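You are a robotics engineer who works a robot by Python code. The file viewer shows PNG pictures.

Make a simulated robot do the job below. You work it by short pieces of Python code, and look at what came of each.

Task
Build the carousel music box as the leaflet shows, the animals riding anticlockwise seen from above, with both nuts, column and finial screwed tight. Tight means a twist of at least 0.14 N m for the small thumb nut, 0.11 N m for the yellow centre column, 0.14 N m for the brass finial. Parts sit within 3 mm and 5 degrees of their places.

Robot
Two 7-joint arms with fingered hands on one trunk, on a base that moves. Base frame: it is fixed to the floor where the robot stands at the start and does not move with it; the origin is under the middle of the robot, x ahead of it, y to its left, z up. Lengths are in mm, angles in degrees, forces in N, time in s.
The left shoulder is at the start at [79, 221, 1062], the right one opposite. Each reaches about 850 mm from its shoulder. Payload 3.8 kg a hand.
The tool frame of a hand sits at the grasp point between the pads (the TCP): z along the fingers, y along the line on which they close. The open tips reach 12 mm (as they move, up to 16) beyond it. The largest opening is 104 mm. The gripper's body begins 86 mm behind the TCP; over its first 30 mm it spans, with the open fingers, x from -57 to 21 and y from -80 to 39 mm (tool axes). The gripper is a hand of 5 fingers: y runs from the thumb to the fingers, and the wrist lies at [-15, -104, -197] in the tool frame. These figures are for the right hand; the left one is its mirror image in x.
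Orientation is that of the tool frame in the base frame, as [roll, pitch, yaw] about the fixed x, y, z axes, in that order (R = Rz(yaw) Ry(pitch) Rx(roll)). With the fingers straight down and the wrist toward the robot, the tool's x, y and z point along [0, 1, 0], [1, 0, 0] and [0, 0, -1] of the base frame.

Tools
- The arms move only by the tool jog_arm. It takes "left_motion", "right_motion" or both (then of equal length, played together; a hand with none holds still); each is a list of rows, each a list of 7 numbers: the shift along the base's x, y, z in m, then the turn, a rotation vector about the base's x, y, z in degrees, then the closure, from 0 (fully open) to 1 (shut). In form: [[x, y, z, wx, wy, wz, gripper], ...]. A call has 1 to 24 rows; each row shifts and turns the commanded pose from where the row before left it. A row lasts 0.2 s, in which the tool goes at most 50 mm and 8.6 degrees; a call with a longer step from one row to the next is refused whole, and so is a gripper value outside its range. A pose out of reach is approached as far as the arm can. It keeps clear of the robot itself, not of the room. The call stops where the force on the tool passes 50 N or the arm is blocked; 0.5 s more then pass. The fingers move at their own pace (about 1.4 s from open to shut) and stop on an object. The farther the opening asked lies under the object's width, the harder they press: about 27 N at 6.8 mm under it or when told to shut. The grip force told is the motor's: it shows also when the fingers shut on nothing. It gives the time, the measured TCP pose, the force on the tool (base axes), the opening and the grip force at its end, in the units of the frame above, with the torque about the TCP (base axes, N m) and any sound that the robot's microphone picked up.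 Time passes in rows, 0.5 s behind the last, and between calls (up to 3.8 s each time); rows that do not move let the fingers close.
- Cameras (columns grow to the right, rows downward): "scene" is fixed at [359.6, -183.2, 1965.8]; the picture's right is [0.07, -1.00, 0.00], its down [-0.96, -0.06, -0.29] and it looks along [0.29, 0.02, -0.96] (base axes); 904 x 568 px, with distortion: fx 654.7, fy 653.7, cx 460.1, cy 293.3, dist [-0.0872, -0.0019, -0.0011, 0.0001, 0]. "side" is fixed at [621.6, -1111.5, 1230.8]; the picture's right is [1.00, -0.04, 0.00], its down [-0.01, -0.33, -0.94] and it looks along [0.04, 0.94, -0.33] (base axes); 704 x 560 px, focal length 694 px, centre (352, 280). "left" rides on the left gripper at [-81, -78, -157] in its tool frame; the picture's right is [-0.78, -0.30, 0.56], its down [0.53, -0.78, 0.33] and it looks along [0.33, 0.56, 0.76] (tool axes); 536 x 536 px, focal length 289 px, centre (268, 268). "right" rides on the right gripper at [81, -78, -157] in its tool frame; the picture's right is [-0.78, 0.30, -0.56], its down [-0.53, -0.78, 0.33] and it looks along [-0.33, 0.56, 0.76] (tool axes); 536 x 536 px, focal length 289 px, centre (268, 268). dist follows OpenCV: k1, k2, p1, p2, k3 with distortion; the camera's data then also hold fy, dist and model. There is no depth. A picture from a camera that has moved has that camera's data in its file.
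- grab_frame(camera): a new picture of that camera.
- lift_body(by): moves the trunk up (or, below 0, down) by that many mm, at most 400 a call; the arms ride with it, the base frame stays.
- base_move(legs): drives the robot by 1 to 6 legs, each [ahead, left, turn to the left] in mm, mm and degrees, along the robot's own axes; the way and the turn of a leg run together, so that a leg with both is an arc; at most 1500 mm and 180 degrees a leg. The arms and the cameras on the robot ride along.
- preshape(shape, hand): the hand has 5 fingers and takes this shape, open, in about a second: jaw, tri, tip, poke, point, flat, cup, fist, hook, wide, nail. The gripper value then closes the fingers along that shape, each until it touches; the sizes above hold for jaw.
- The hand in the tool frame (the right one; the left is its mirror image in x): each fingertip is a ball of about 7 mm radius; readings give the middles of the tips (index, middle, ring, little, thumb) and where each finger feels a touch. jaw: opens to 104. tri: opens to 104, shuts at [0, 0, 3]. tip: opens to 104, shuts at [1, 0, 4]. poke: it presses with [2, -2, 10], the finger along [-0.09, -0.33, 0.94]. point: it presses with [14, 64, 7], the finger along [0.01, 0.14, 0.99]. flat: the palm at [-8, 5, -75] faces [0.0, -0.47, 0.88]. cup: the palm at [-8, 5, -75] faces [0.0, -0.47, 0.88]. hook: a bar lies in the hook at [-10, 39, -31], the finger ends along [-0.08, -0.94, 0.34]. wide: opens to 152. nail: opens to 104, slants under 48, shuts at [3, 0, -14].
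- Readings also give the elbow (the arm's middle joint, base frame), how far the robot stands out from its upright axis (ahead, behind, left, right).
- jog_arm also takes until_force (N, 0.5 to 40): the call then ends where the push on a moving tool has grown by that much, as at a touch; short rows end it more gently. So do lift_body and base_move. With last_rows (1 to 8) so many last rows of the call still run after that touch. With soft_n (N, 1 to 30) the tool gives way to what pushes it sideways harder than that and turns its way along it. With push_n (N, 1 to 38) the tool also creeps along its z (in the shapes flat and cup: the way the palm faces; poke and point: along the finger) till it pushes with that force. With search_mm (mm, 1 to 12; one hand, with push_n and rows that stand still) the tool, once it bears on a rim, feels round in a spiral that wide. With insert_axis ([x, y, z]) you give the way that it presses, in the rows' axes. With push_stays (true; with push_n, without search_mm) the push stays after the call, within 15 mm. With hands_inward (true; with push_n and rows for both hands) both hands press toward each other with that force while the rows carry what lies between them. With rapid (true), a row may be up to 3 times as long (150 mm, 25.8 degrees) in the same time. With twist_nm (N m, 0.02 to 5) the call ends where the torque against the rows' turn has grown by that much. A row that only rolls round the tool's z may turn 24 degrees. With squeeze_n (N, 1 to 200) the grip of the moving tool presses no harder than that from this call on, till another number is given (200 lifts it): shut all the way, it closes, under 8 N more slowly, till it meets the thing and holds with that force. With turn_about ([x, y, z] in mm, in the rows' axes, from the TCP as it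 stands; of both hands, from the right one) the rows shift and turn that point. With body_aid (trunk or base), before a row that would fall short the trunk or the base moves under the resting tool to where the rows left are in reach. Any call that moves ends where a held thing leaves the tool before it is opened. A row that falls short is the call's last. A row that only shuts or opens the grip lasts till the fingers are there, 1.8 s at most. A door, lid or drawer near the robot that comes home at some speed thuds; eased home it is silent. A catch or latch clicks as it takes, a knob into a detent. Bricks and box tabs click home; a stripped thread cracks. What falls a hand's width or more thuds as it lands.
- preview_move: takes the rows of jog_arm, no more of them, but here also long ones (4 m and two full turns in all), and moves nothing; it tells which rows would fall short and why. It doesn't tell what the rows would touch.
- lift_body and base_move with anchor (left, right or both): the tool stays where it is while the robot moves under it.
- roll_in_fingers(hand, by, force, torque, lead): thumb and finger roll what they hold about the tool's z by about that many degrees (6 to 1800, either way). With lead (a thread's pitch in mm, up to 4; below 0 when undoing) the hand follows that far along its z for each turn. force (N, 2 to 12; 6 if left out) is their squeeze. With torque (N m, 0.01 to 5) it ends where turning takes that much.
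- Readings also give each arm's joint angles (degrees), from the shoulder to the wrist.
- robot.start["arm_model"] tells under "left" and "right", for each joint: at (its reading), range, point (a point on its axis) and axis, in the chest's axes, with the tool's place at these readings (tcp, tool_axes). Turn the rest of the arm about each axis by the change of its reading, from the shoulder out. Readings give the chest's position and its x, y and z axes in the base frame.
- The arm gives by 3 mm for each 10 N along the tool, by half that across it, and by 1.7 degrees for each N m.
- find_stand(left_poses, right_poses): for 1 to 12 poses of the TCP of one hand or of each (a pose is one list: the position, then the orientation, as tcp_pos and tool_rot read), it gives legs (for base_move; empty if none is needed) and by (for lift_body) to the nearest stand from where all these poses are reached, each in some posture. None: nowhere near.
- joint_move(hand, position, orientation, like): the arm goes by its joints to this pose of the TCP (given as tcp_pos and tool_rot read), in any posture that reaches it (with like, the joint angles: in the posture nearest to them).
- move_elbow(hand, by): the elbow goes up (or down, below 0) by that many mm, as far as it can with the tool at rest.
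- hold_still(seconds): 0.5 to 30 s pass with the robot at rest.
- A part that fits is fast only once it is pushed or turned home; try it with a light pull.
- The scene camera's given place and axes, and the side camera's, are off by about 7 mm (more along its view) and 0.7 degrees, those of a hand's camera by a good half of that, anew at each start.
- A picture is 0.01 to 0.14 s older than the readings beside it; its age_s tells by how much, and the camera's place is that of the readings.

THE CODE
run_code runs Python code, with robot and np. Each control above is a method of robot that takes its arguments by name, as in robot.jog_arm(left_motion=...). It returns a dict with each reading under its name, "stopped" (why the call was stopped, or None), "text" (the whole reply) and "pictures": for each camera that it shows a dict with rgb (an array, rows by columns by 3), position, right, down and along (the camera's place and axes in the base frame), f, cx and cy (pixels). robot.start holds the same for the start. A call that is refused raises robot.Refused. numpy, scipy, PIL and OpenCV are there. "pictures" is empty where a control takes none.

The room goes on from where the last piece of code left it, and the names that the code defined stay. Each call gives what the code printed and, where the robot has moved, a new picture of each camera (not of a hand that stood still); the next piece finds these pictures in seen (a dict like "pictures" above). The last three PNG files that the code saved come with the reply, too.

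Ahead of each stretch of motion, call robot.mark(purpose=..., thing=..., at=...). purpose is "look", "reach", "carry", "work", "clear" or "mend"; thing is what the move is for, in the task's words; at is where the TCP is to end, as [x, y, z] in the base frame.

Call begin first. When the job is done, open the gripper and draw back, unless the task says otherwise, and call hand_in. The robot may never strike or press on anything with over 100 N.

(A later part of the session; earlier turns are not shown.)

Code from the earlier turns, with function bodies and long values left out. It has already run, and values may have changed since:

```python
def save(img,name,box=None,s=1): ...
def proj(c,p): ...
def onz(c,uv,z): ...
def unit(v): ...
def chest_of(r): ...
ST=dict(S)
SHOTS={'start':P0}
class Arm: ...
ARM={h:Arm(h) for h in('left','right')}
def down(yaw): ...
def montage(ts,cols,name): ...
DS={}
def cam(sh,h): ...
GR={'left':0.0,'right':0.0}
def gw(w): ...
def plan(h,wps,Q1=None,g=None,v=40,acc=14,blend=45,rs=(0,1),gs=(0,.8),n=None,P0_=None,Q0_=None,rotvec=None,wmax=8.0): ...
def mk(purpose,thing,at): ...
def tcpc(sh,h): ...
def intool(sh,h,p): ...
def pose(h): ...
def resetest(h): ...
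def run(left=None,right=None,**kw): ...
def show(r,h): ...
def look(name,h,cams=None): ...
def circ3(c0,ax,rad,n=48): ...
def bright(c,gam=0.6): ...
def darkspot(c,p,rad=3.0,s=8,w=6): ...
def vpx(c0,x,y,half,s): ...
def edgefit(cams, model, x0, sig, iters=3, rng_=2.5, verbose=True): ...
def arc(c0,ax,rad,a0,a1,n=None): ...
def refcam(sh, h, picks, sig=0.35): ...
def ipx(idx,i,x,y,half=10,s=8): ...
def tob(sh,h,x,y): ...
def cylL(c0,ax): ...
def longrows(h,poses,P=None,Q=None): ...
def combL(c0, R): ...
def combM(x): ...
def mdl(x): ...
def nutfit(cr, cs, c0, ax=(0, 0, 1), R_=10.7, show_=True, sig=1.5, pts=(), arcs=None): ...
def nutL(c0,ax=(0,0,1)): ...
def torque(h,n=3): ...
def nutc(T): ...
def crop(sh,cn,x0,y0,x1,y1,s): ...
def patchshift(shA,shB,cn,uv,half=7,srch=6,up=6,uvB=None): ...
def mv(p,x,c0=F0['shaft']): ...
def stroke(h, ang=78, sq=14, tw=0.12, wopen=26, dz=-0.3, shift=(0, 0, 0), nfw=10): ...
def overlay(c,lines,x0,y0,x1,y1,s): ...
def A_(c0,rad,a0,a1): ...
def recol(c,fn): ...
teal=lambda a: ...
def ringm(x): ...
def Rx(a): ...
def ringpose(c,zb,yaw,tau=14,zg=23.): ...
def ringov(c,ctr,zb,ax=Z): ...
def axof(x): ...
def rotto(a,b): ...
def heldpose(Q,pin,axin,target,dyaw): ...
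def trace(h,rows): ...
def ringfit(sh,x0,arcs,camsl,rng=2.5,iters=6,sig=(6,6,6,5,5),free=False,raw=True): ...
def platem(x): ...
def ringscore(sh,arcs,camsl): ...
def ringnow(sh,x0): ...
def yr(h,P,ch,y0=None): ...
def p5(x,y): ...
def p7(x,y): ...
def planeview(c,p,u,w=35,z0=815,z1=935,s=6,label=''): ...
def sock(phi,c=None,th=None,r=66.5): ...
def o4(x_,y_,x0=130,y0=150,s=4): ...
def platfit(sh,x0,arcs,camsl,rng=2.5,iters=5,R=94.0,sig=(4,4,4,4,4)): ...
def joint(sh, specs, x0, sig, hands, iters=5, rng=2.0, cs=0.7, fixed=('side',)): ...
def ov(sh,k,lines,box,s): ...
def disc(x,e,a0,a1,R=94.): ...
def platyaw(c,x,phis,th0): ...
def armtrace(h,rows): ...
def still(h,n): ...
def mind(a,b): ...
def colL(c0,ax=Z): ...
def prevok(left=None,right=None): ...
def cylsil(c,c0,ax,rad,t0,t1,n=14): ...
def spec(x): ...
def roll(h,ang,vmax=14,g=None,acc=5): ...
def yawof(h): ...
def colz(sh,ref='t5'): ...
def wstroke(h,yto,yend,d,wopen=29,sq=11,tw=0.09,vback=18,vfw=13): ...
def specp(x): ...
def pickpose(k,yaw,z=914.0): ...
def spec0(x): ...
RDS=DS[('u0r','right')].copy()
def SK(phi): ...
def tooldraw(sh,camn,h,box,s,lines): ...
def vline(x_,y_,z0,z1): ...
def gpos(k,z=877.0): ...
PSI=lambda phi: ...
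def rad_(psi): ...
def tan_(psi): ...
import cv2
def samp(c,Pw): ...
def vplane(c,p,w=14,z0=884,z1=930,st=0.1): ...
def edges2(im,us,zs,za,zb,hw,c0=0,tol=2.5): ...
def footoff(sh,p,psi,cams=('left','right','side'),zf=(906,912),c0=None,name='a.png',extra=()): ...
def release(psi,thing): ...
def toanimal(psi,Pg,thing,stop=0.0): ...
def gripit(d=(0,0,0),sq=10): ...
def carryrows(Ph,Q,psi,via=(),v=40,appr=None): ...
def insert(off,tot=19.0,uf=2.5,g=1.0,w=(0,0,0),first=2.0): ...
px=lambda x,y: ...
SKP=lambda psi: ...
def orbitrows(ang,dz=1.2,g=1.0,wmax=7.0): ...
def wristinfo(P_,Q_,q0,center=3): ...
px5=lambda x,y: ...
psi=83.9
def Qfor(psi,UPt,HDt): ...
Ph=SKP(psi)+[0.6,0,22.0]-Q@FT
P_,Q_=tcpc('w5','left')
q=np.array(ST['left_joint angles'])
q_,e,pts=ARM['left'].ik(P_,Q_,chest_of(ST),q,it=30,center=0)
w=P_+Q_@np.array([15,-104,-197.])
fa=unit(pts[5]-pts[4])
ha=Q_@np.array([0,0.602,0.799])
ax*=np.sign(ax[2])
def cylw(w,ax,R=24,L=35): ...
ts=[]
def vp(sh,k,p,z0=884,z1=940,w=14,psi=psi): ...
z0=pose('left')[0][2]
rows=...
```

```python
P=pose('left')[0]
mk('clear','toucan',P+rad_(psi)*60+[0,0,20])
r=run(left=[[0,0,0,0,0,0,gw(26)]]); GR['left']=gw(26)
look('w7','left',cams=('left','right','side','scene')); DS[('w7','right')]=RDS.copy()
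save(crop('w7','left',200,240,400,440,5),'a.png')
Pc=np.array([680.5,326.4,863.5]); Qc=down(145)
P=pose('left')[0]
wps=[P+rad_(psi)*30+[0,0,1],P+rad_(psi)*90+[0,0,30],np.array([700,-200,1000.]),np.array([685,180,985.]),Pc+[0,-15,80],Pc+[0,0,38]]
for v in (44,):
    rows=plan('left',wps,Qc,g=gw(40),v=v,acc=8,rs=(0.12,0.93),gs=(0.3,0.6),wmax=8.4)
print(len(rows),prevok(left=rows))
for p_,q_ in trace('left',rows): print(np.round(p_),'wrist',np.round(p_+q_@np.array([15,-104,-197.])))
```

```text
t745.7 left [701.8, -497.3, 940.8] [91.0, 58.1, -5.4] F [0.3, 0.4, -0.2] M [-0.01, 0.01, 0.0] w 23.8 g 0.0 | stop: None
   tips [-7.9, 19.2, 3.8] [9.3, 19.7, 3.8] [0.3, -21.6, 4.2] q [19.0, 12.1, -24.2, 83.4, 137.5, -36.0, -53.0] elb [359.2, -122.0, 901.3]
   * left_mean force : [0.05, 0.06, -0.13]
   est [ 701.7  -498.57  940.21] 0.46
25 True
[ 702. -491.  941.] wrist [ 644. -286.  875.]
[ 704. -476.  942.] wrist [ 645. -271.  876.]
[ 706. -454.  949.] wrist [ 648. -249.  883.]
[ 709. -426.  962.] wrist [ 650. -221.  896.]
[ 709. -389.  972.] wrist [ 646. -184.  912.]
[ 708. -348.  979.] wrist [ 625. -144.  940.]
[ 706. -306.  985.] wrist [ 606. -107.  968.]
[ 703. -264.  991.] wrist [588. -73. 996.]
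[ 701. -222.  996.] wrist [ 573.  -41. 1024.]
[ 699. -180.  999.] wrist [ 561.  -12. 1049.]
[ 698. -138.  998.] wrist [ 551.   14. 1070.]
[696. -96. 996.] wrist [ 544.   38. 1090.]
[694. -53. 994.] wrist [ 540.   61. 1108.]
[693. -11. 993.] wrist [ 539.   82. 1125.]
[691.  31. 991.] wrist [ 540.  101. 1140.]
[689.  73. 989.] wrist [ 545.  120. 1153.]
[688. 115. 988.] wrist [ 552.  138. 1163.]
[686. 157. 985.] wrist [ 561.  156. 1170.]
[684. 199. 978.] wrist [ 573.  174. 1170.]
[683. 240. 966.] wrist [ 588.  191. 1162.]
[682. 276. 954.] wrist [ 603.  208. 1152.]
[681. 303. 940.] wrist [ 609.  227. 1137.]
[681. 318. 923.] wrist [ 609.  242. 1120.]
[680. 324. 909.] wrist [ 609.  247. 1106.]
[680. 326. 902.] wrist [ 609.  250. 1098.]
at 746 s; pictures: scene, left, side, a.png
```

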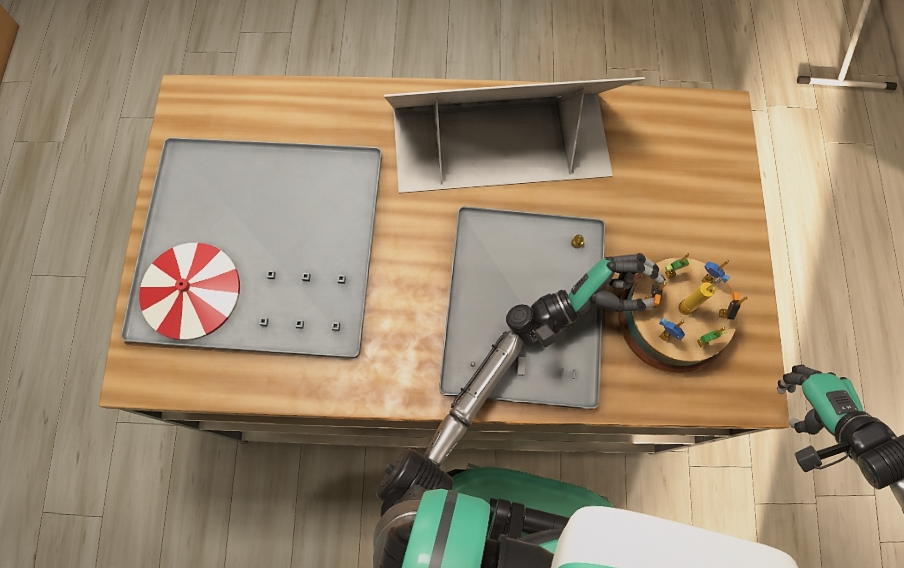

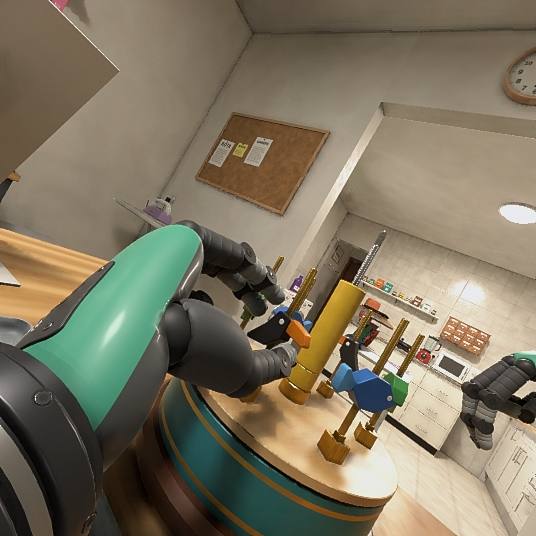

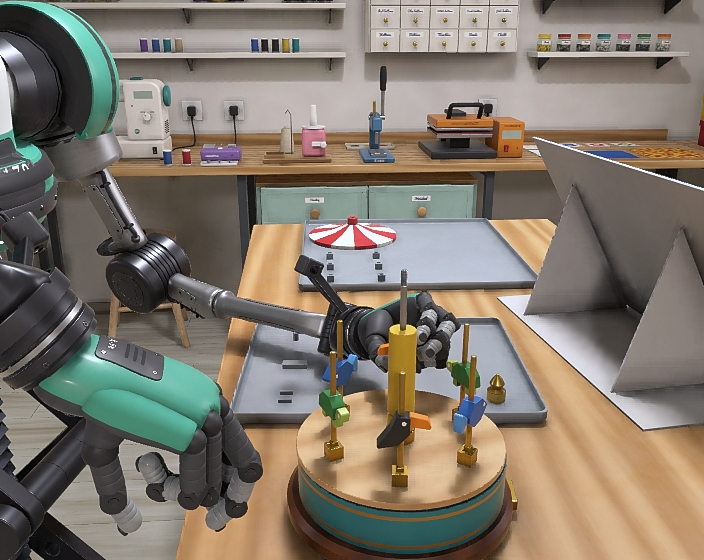

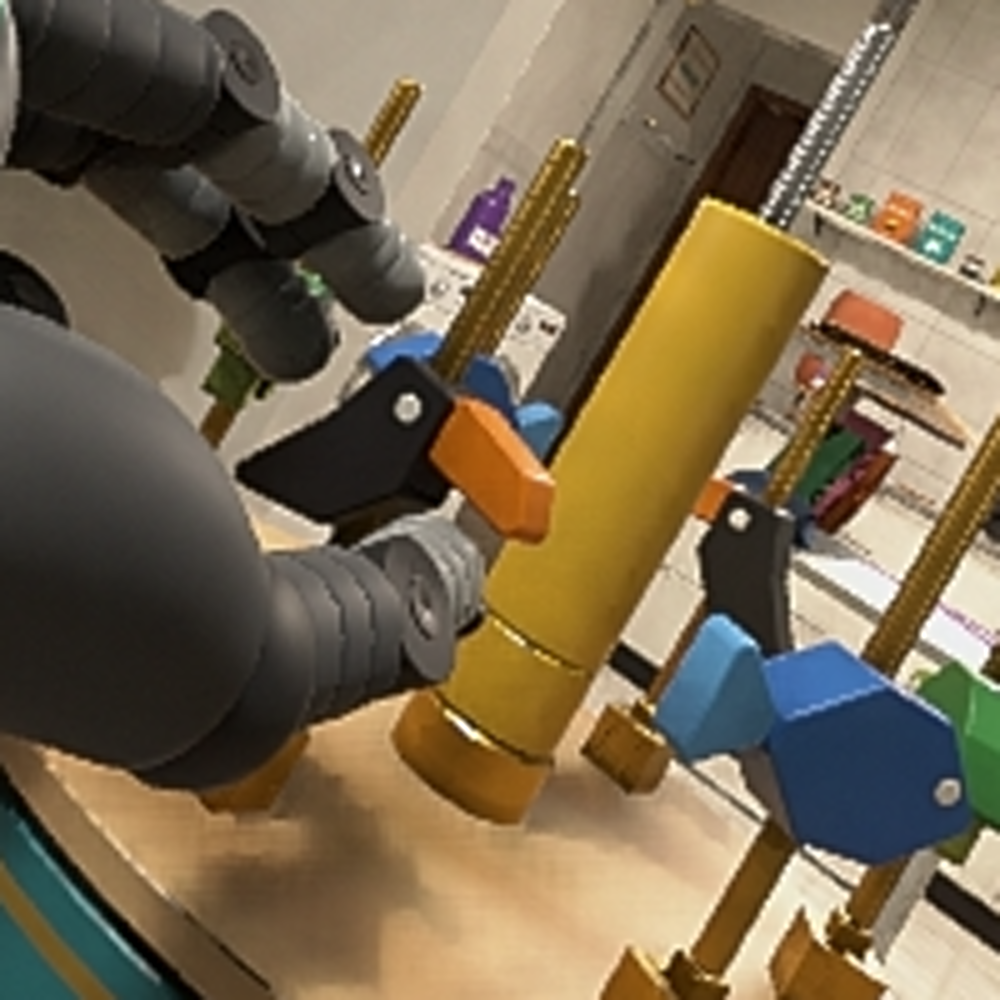

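```python
for v in (46,48,49.5):
    rows=plan('left',wps,Qc,g=gw(40),v=v,acc=9,rs=(0.12,0.95),gs=(0.3,0.6),wmax=8.4)
    if len(rows)<=24: break
print(v,len(rows)); assert len(rows)<=24 and prevok(left=rows)
mk('reach','canopy',Pc)
r=run(left=rows)
look('w8','left',cams=('left','right','side','scene')); DS[('w8','right')]=RDS.copy()
save(crop('w8','left',150,180,450,480,3),'a.png')
save(crop('w8','side',280,250,520,530,4),'b.png')
save(crop('w8','scene',600,230,780,390,6),'c.png')
```

```text
46 23
t751.0 left [680.6, 326.7, 901.5] [179.9, -0.1, 144.8] F [0.2, 0.8, -0.3] M [-0.02, -0.01, 0.01] w 36.0 g 0.0 | stop: None
   tips [-7.9, 26.9, 3.8] [7.7, 26.8, 3.6] [0.1, -27.0, 3.4] q [-41.8, 79.7, 43.6, 70.8, 58.1, -55.8, 48.3] elb [306.3, 129.4, 1141.1]
   est [680.6  326.69 901.5 ] 0.88
at 751 s; pictures: scene, left, side, a.png, b.png, c.png
```

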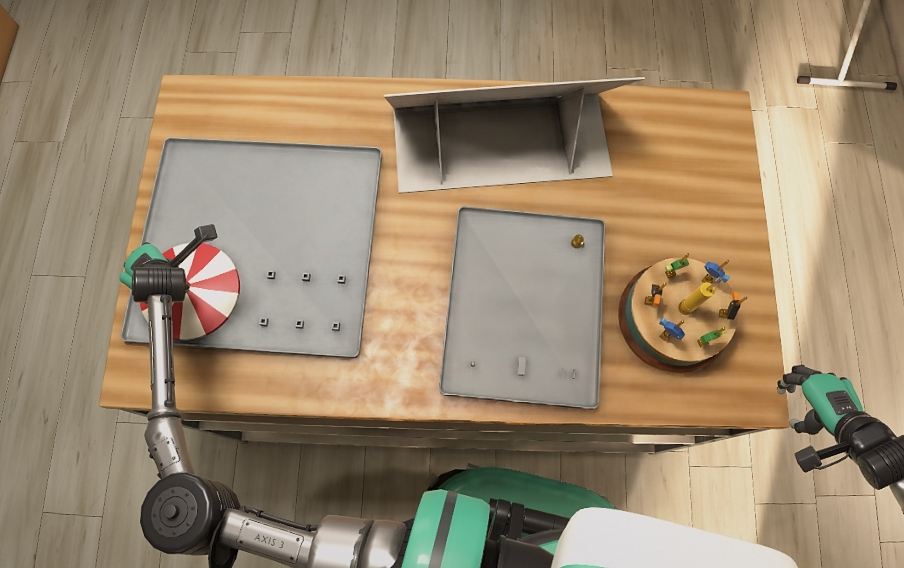

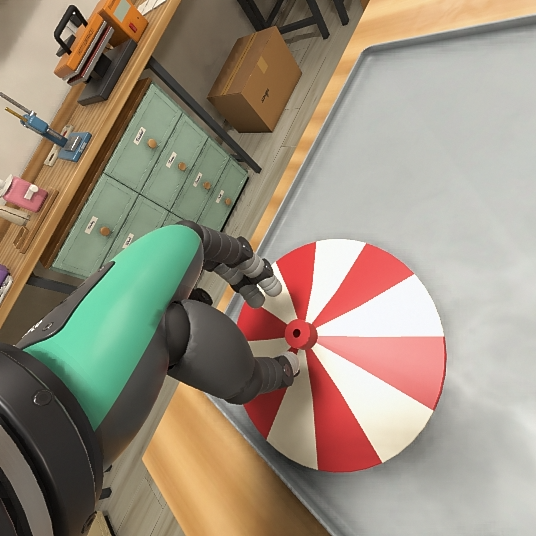

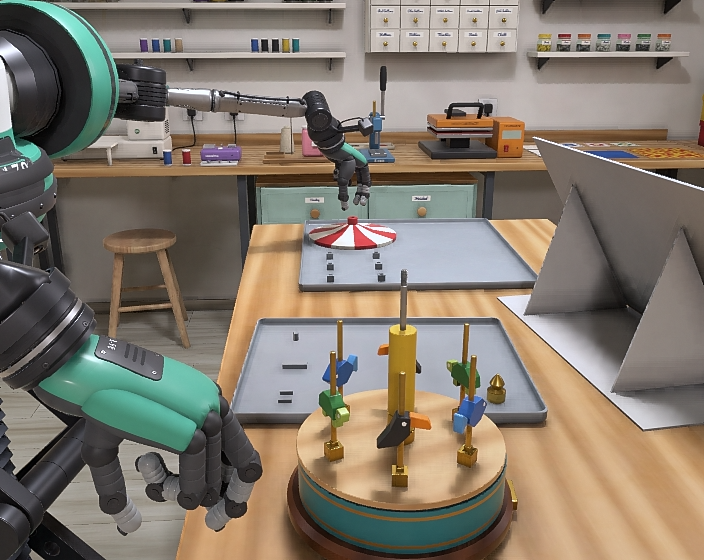

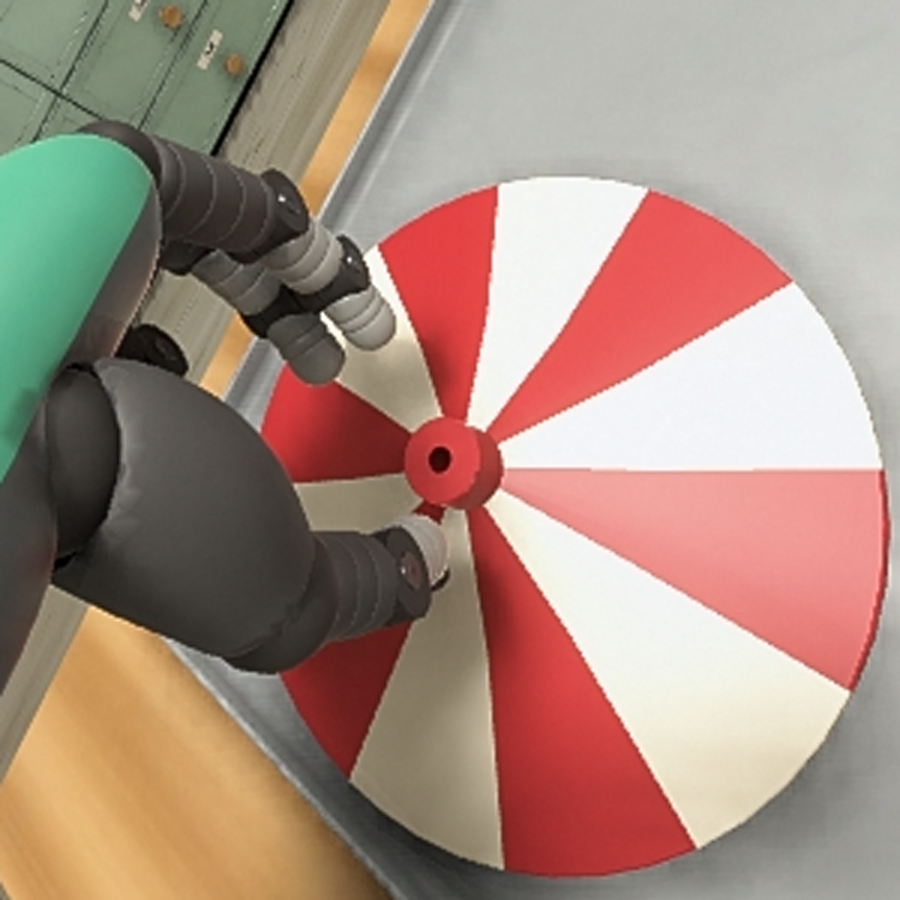

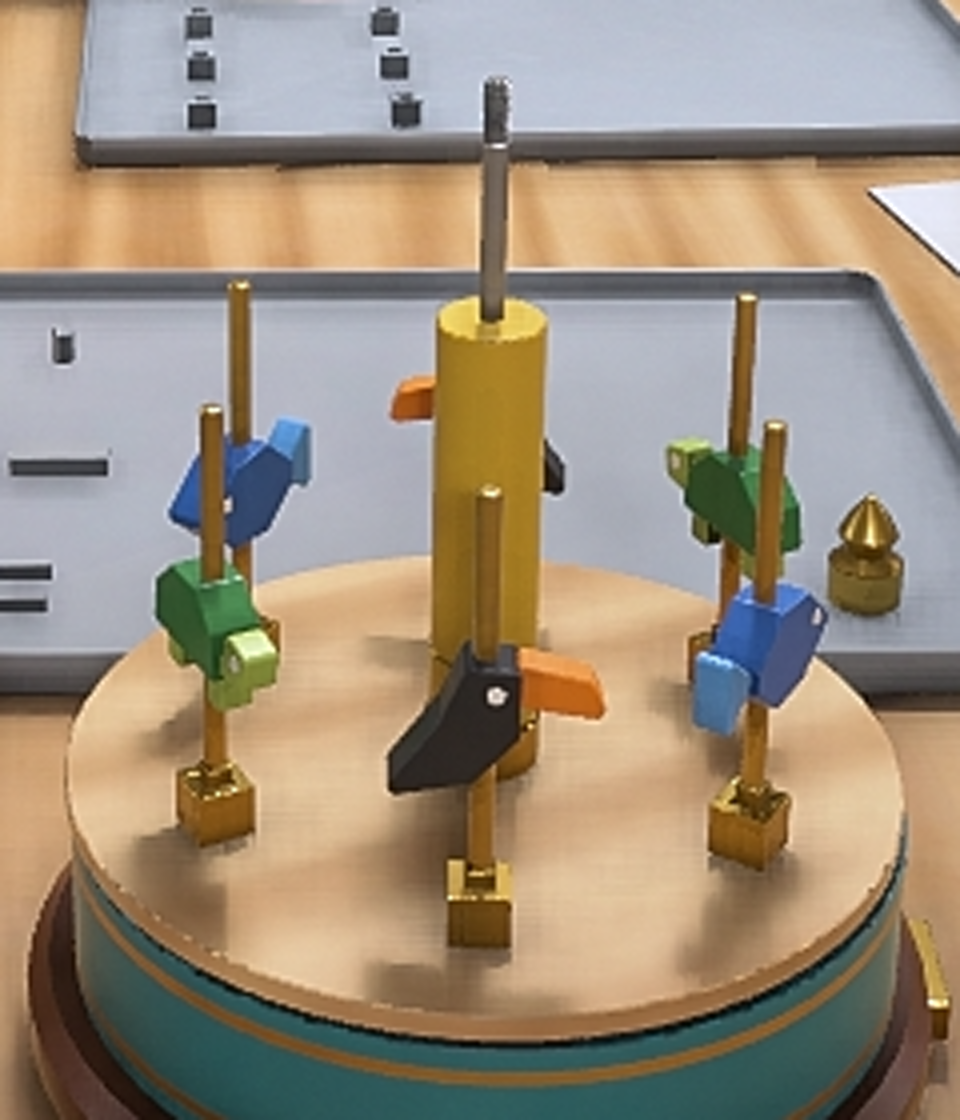

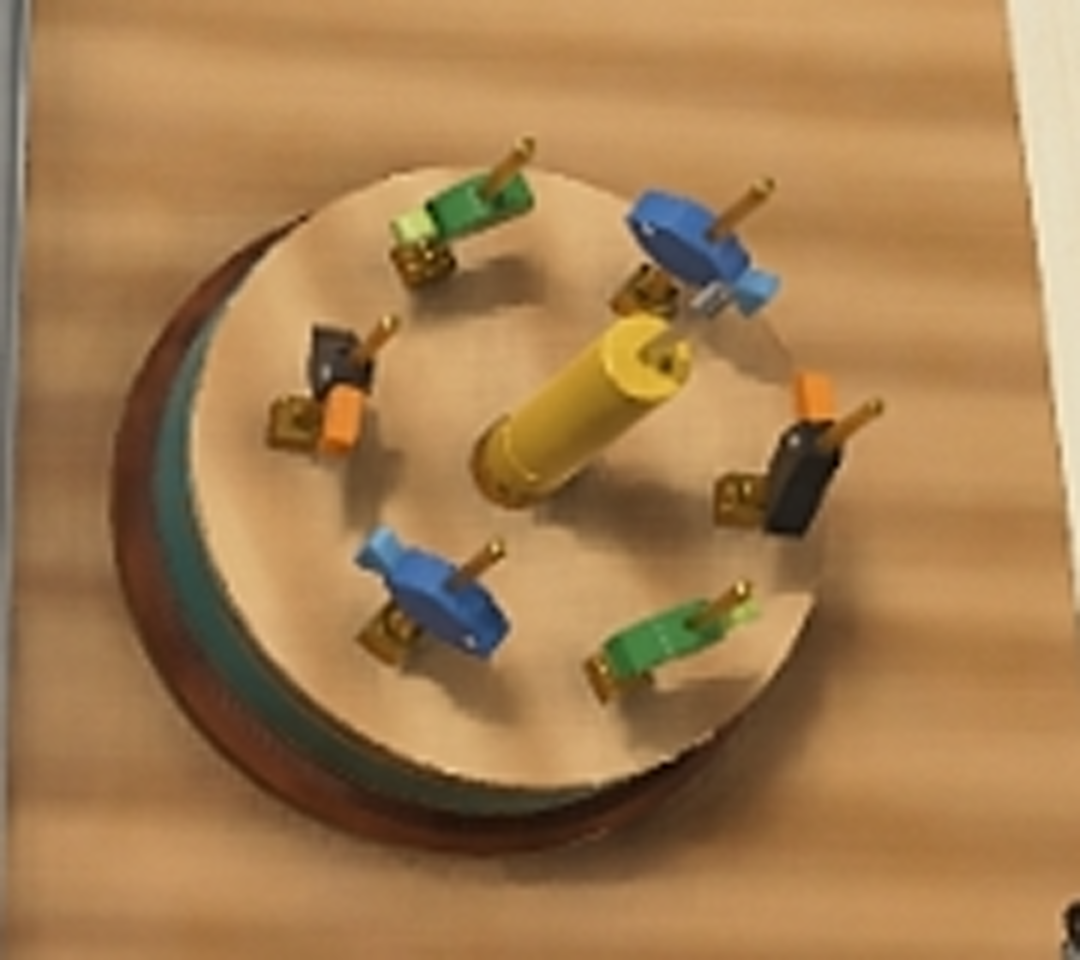

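```python
c=cam('w8','left'); cS=cam('w8','side')
px3=lambda x,y:(150+(x+0.5)/3-0.5,180+(y+0.5)/3-0.5)
hp=onz(c,px3(440,459),866.8); print('hole',hp,intool('w8','left',hp))
for uv in ((499,186),(650,190),(792,284),(881,469),(849,689),(696,848),(504,869),(352,778)):
    p=onz(c,px3(*uv),828); d=p-hp; print(np.round(p,1),'r %.1f'%np.hypot(*d[:2]),'ang %.1f'%np.degrees(np.arctan2(d[1],d[0])))
def cmodel(x,e,a0,a1,R=94.0):
    # x: centre of the underside, tilts; e height above the underside
    ax=axof(x); return arc(np.array(x[:3])+ax*e,ax,R,a0,a1)
x0=np.array([hp[0],hp[1],823,0,0.])
lines=[circ3(np.array([hp[0],hp[1],866.8]),[0,0,1],10.5),circ3(np.array([hp[0],hp[1],852.8]),[0,0,1],10.5),circ3(np.array([hp[0],hp[1],866.8]),[0,0,1],3.3),circ3(np.array([hp[0],hp[1],828]),[0,0,1],94,n=200),circ3(np.array([hp[0],hp[1],823]),[0,0,1],94,n=200)]
save(overlay(c,lines,230,220,460,490,5),'a.png'); save(overlay(cS,lines,300,205,405,260,14),'b.png')
print(axof([0,0,0,1,2]))
Pc=np.array([hp[0],hp[1],863.5])
Pt=np.array([688.5,-569.8,1047.6+6+40.5])
wps=[Pc,Pc+[0,0,60],np.array([680,150,1040.]),np.array([680,-250,1125.]),Pt+[0,60,22],Pt]
rows=plan('left',wps,down(50),v=45,acc=9,rs=(0.2,0.9)); print(len(rows))
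pv=robot.preview_move(left_motion=[list(map(float,r_)) for r_ in rows[:24]]); print(pv['text'][:900])
```

```text
hole [680.09 325.25 866.8 ] [-0.33 -1.2  34.09]
[761.5 374.3 828. ] r 95.1 ang 31.1
[774.9 326.1 828. ] r 94.8 ang 0.5
[761.8 279.3 828. ] r 93.7 ang -29.3
[727.3 244.2 828. ] r 93.8 ang -59.8
[680.4 231.7 828. ] r 93.6 ang -89.8
[632.  244.2 828. ] r 94.2 ang -120.6
[597.6 278.6 828. ] r 94.8 ang -150.5
[585.6 325.8 828. ] r 94.5 ang 179.7
[0.02 0.03 1.  ]
27
every row is in reach
left fingertips at the last pose, as now bent (base frame): [[704.0, -543.0, 1106.0], [714.0, -531.0, 1106.0], [699.0, -496.0, 1165.0], [706.0, -486.0, 1172.0], [668.0, -502.0, 1107.0]]
at 751 s; pictures: scene, side, a.png, b.png
```

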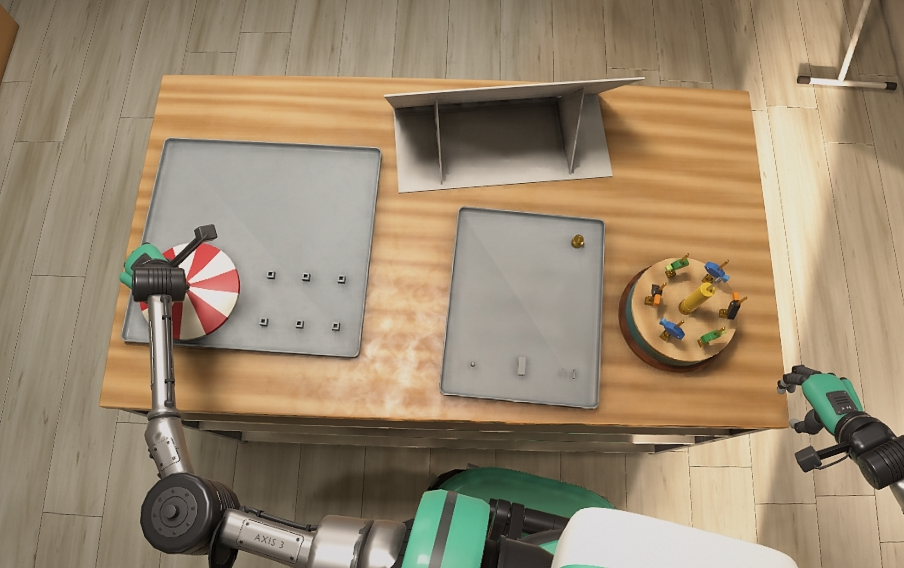

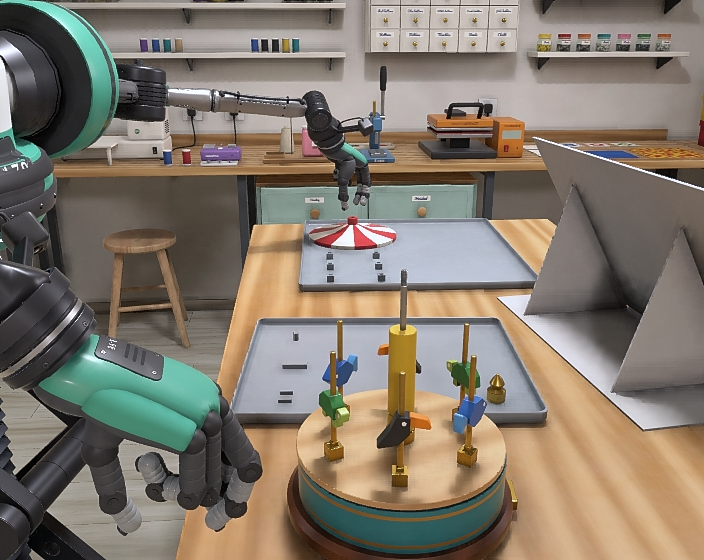

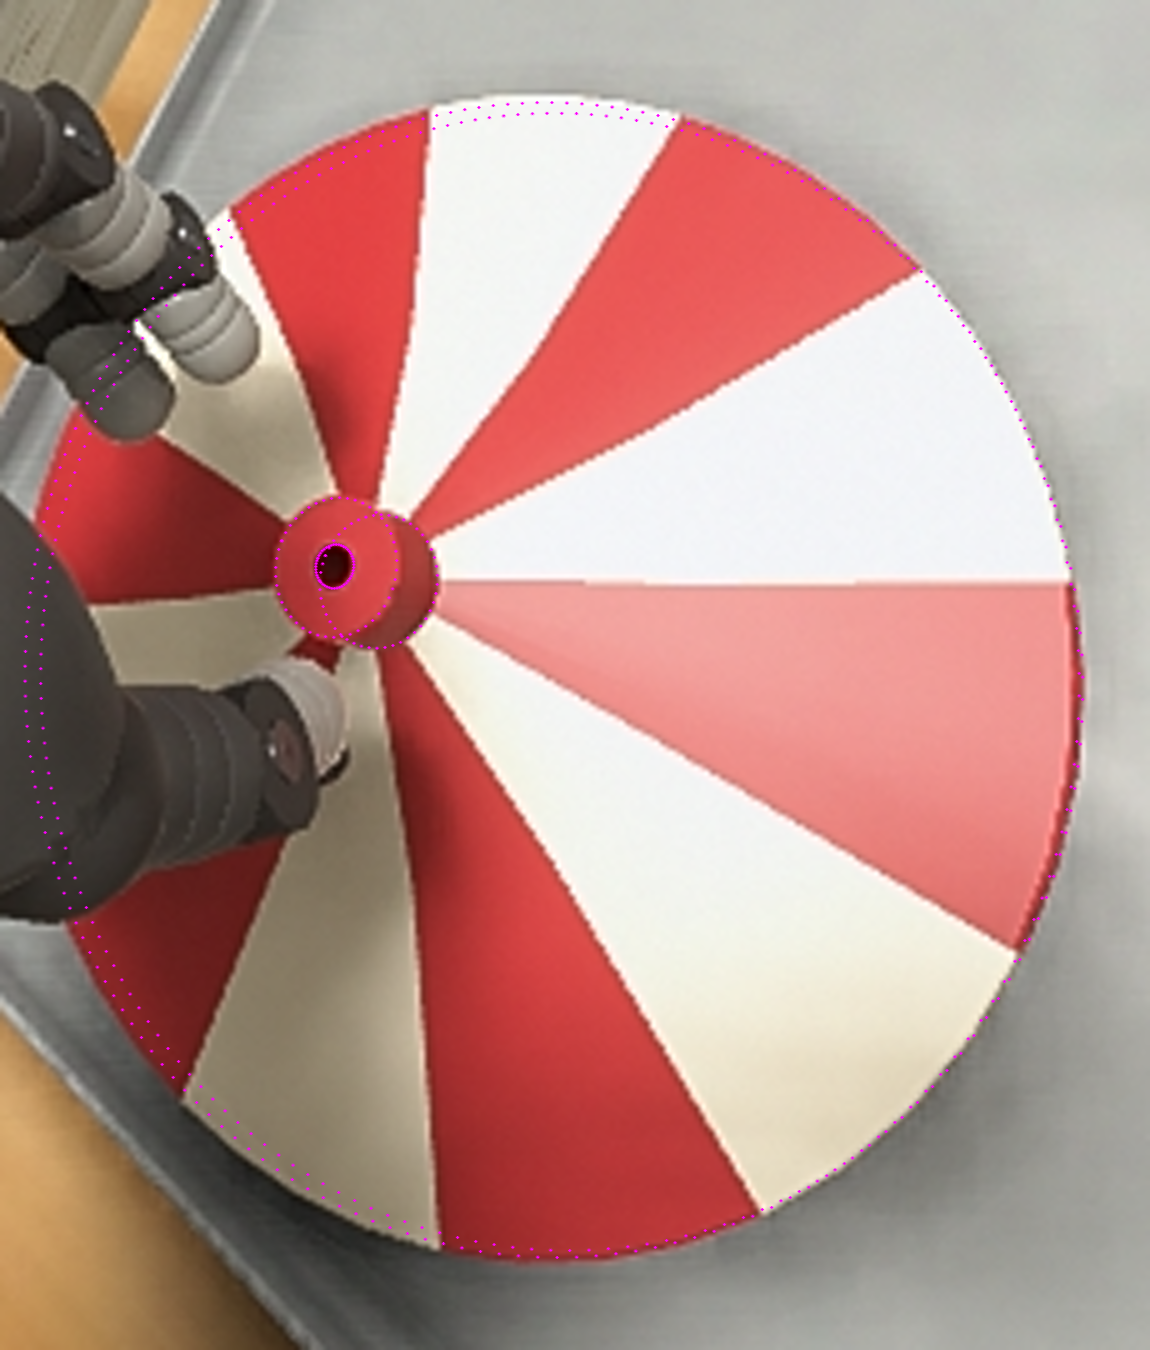

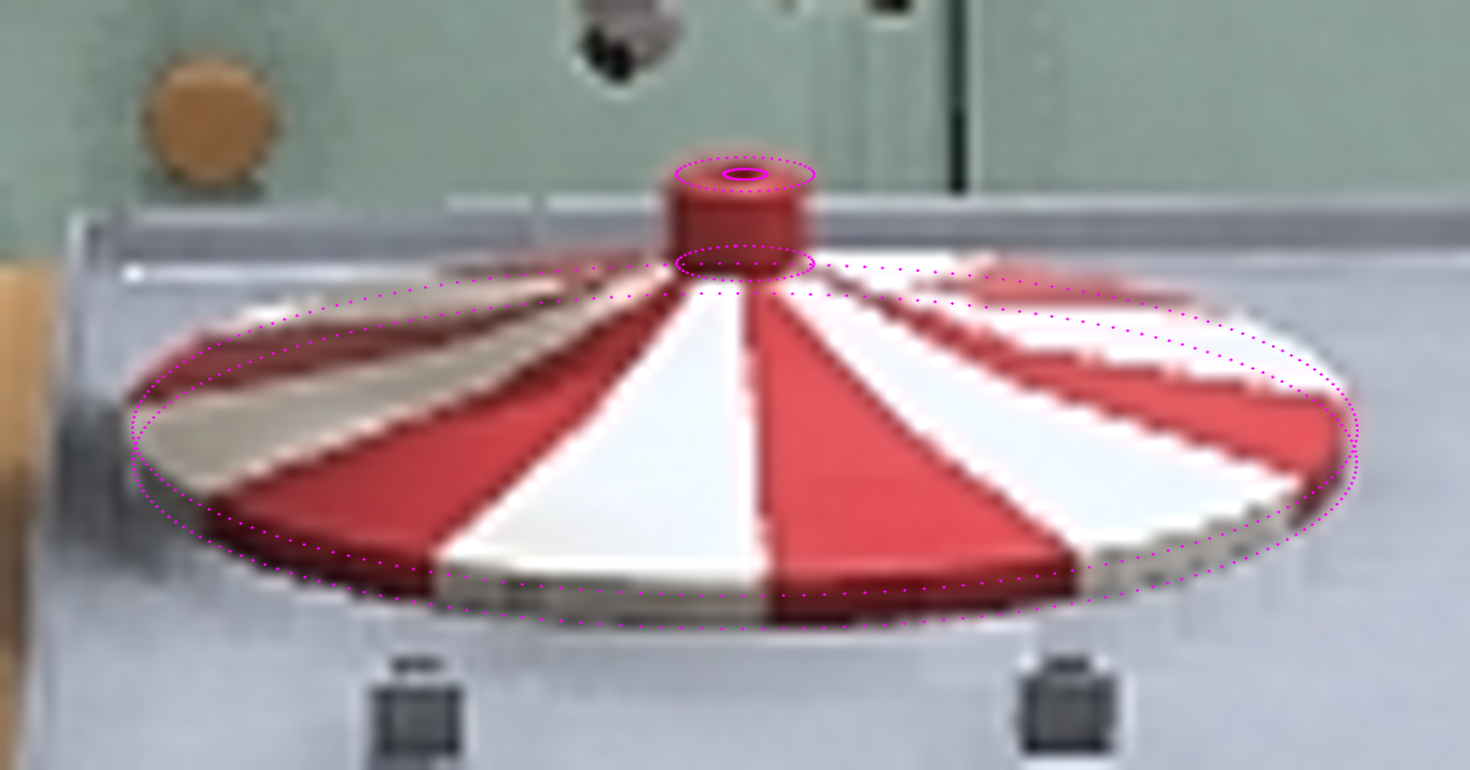

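```python
Pg=np.array([679.5,324.8,863.3])
rows=plan('left',[Pg],down(145),g=gw(32),v=12,acc=5)
r=run(left=rows)
look('w9','left',cams=('left','side'))
c=cam('w9','left')
save(crop('w9','left',200,250,380,410,6),'a.png')
print(np.round(intool('w9','left',np.array([hp[0],hp[1],866.8])),1))
```

```text
t752.4 left [679.0, 324.4, 864.5] [179.9, -0.1, 144.8] F [0.0, 0.5, -0.3] M [0.02, 0.0, 0.01] w 30.8 g 0.0 | stop: None
   tips [-7.7, 23.3, 4.3] [8.0, 23.6, 4.5] [0.0, -24.5, 3.6] q [-42.6, 81.5, 36.0, 69.3, 59.7, -49.3, 52.7] elb [309.8, 130.3, 1141.5]
   est [679.32 324.65 863.74] 0.54
[-0.2  1.  -3. ]
at 752 s; pictures: scene, left, side, a.png
```

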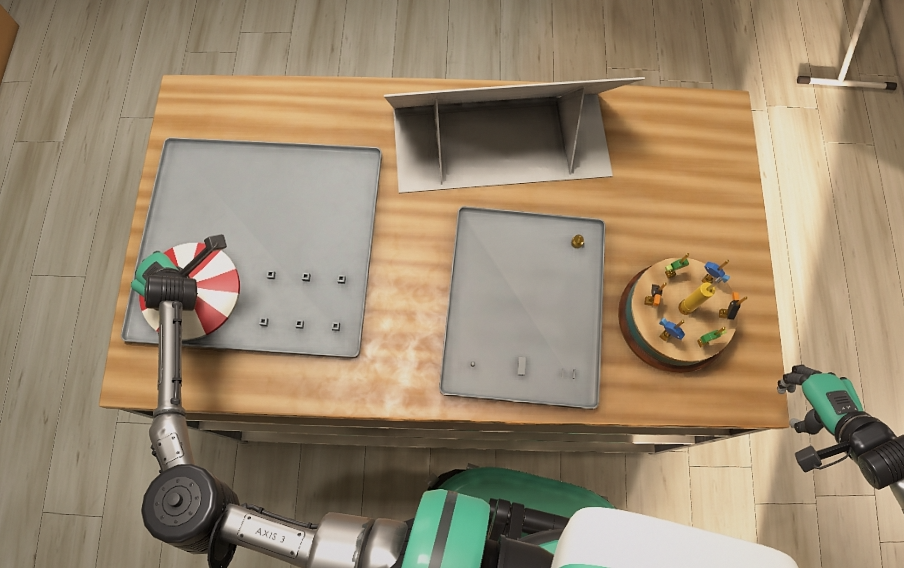

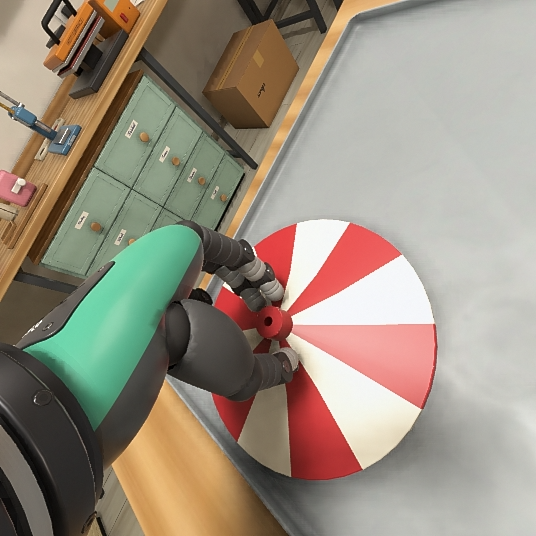

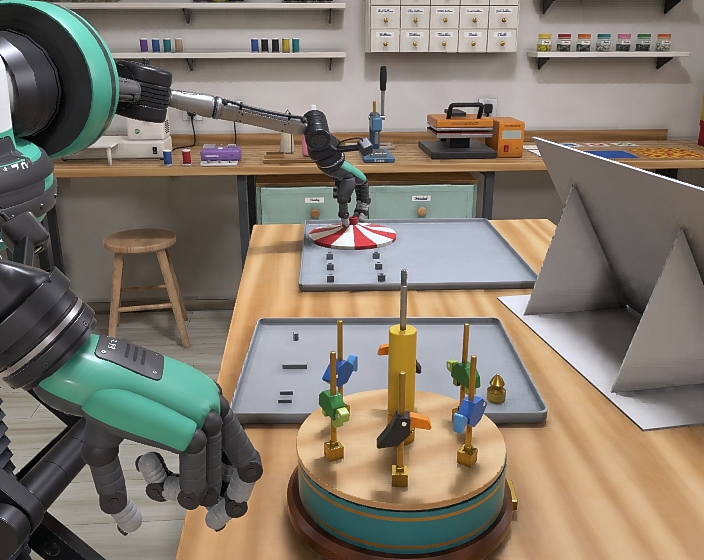

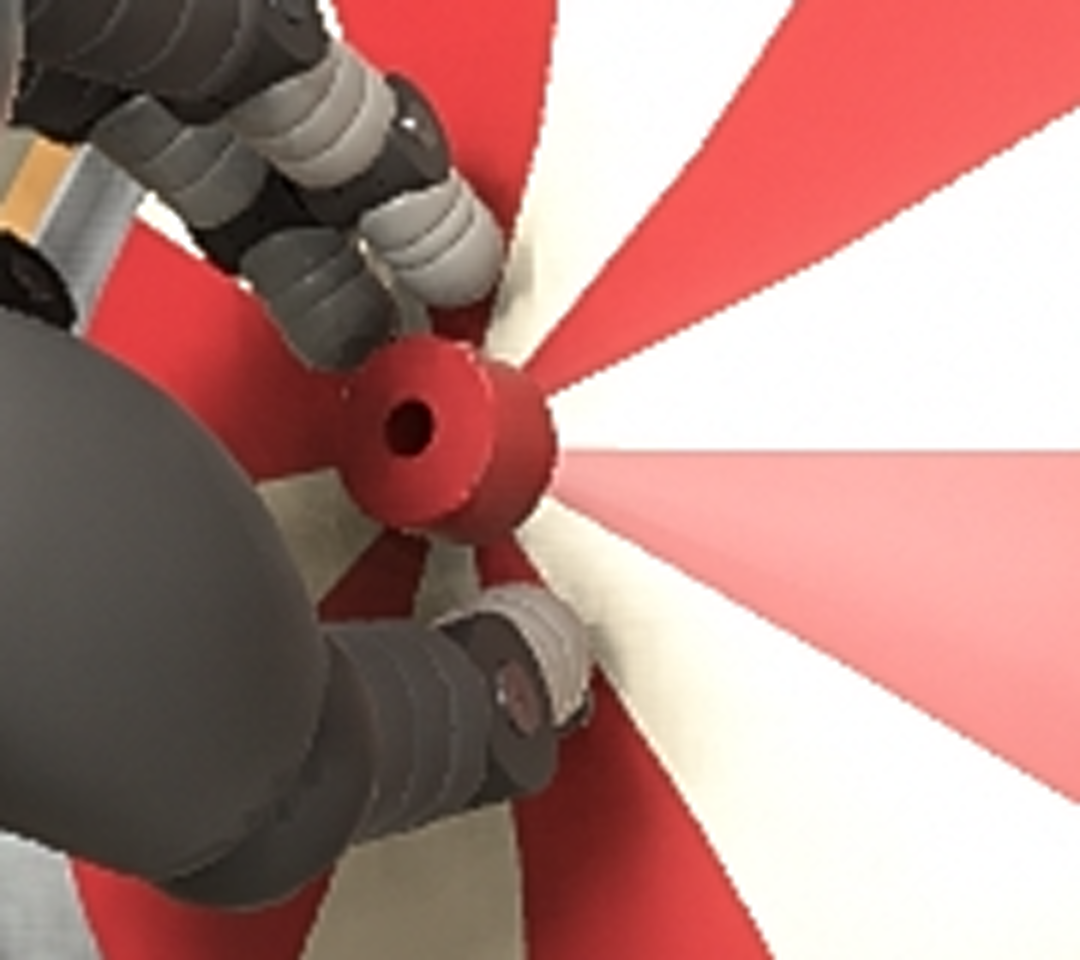

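```python
r=run(left=[[0,0,0,0,0,0,1.0]],squeeze_n=14); GR['left']=1.0
look('wa','left',cams=('left','side'))
tc=ST['left_touch']; ok=all(tc[i] is not None for i in (0,1,4)); print(ok)
if ok:
    mk('carry','canopy',[688.5,-569.8,1033])
    r=run(left=[[0,0,d/1000,0,0,0,1.0] for d in (1.5,3,6,9,9,6)])
    look('wb','left',cams=('left','side'))
    for uv in ((268,321),(435,324),(351,223),(361,468)): print(uv,patchshift('w9','wa','left',uv,half=5,srch=5),patchshift('wa','wb','left',uv,half=5,srch=5))
    save(crop('wb','left',200,250,380,410,6),'a.png'); save(crop('wb','side',300,175,405,260,12),'b.png')
```

```text
t753.9 left [679.3, 324.7, 864.2] [179.9, -0.1, 144.8] F [-0.5, -0.1, 0.0] M [0.04, -0.03, -0.02] w 12.9 g 13.9 | stop: None
   tips [-8.3, 14.0, 3.3] [9.2, 13.9, 4.4] [-0.2, -13.9, 2.6] q [-42.6, 81.6, 35.9, 69.2, 59.8, -49.1, 52.7] elb [309.8, 129.3, 1144.2]
   * left_mean force : [0.05, 0.0, 0.38]
   * left_touch : [[-6.1, 10.1, 4.1], [6.8, 10.0, 3.4], None, None, [0.3, -8.4, 2.5]]
   est [679.35 324.6  863.77] 0.46
True
t755.5 left [679.7, 324.1, 897.7] [179.9, -0.1, 144.8] F [-0.2, -0.4, -1.8] M [0.02, -0.01, 0.02] w 12.6 g 14.1 | stop: None
   tips [-9.1, 13.2, 3.4] [9.2, 13.9, 4.4] [0.2, -15.0, 3.2] q [-40.4, 78.7, 42.9, 71.8, 56.9, -56.3, 48.6] elb [303.6, 132.9, 1137.4]
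   * left_touch : [[-6.6, 9.6, 3.7], [7.3, 10.1, 4.5], None, None, [-0.3, -9.5, 3.3]]
   est [679.44 324.47 898.12] 0.45
(268, 321) (array([-0.83,  0.67]), np.float32(0.97236174)) (array([0., 0.]), np.float32(0.9935883))
(435, 324) (array([-1.33, -4.83]), np.float32(0.9709578)) (array([0.83, 4.67]), np.float32(0.96004236))
(351, 223) (array([-4.  , -0.33]), np.float32(0.9841162)) (array([3.17, 2.  ]), np.float32(0.9876029))
(361, 468) (array([ 3.83, -0.83]), np.float32(0.9865658)) (array([-2.17,  2.67]), np.float32(0.9682968))
at 756 s; pictures: scene, left, side, a.png, b.png
```

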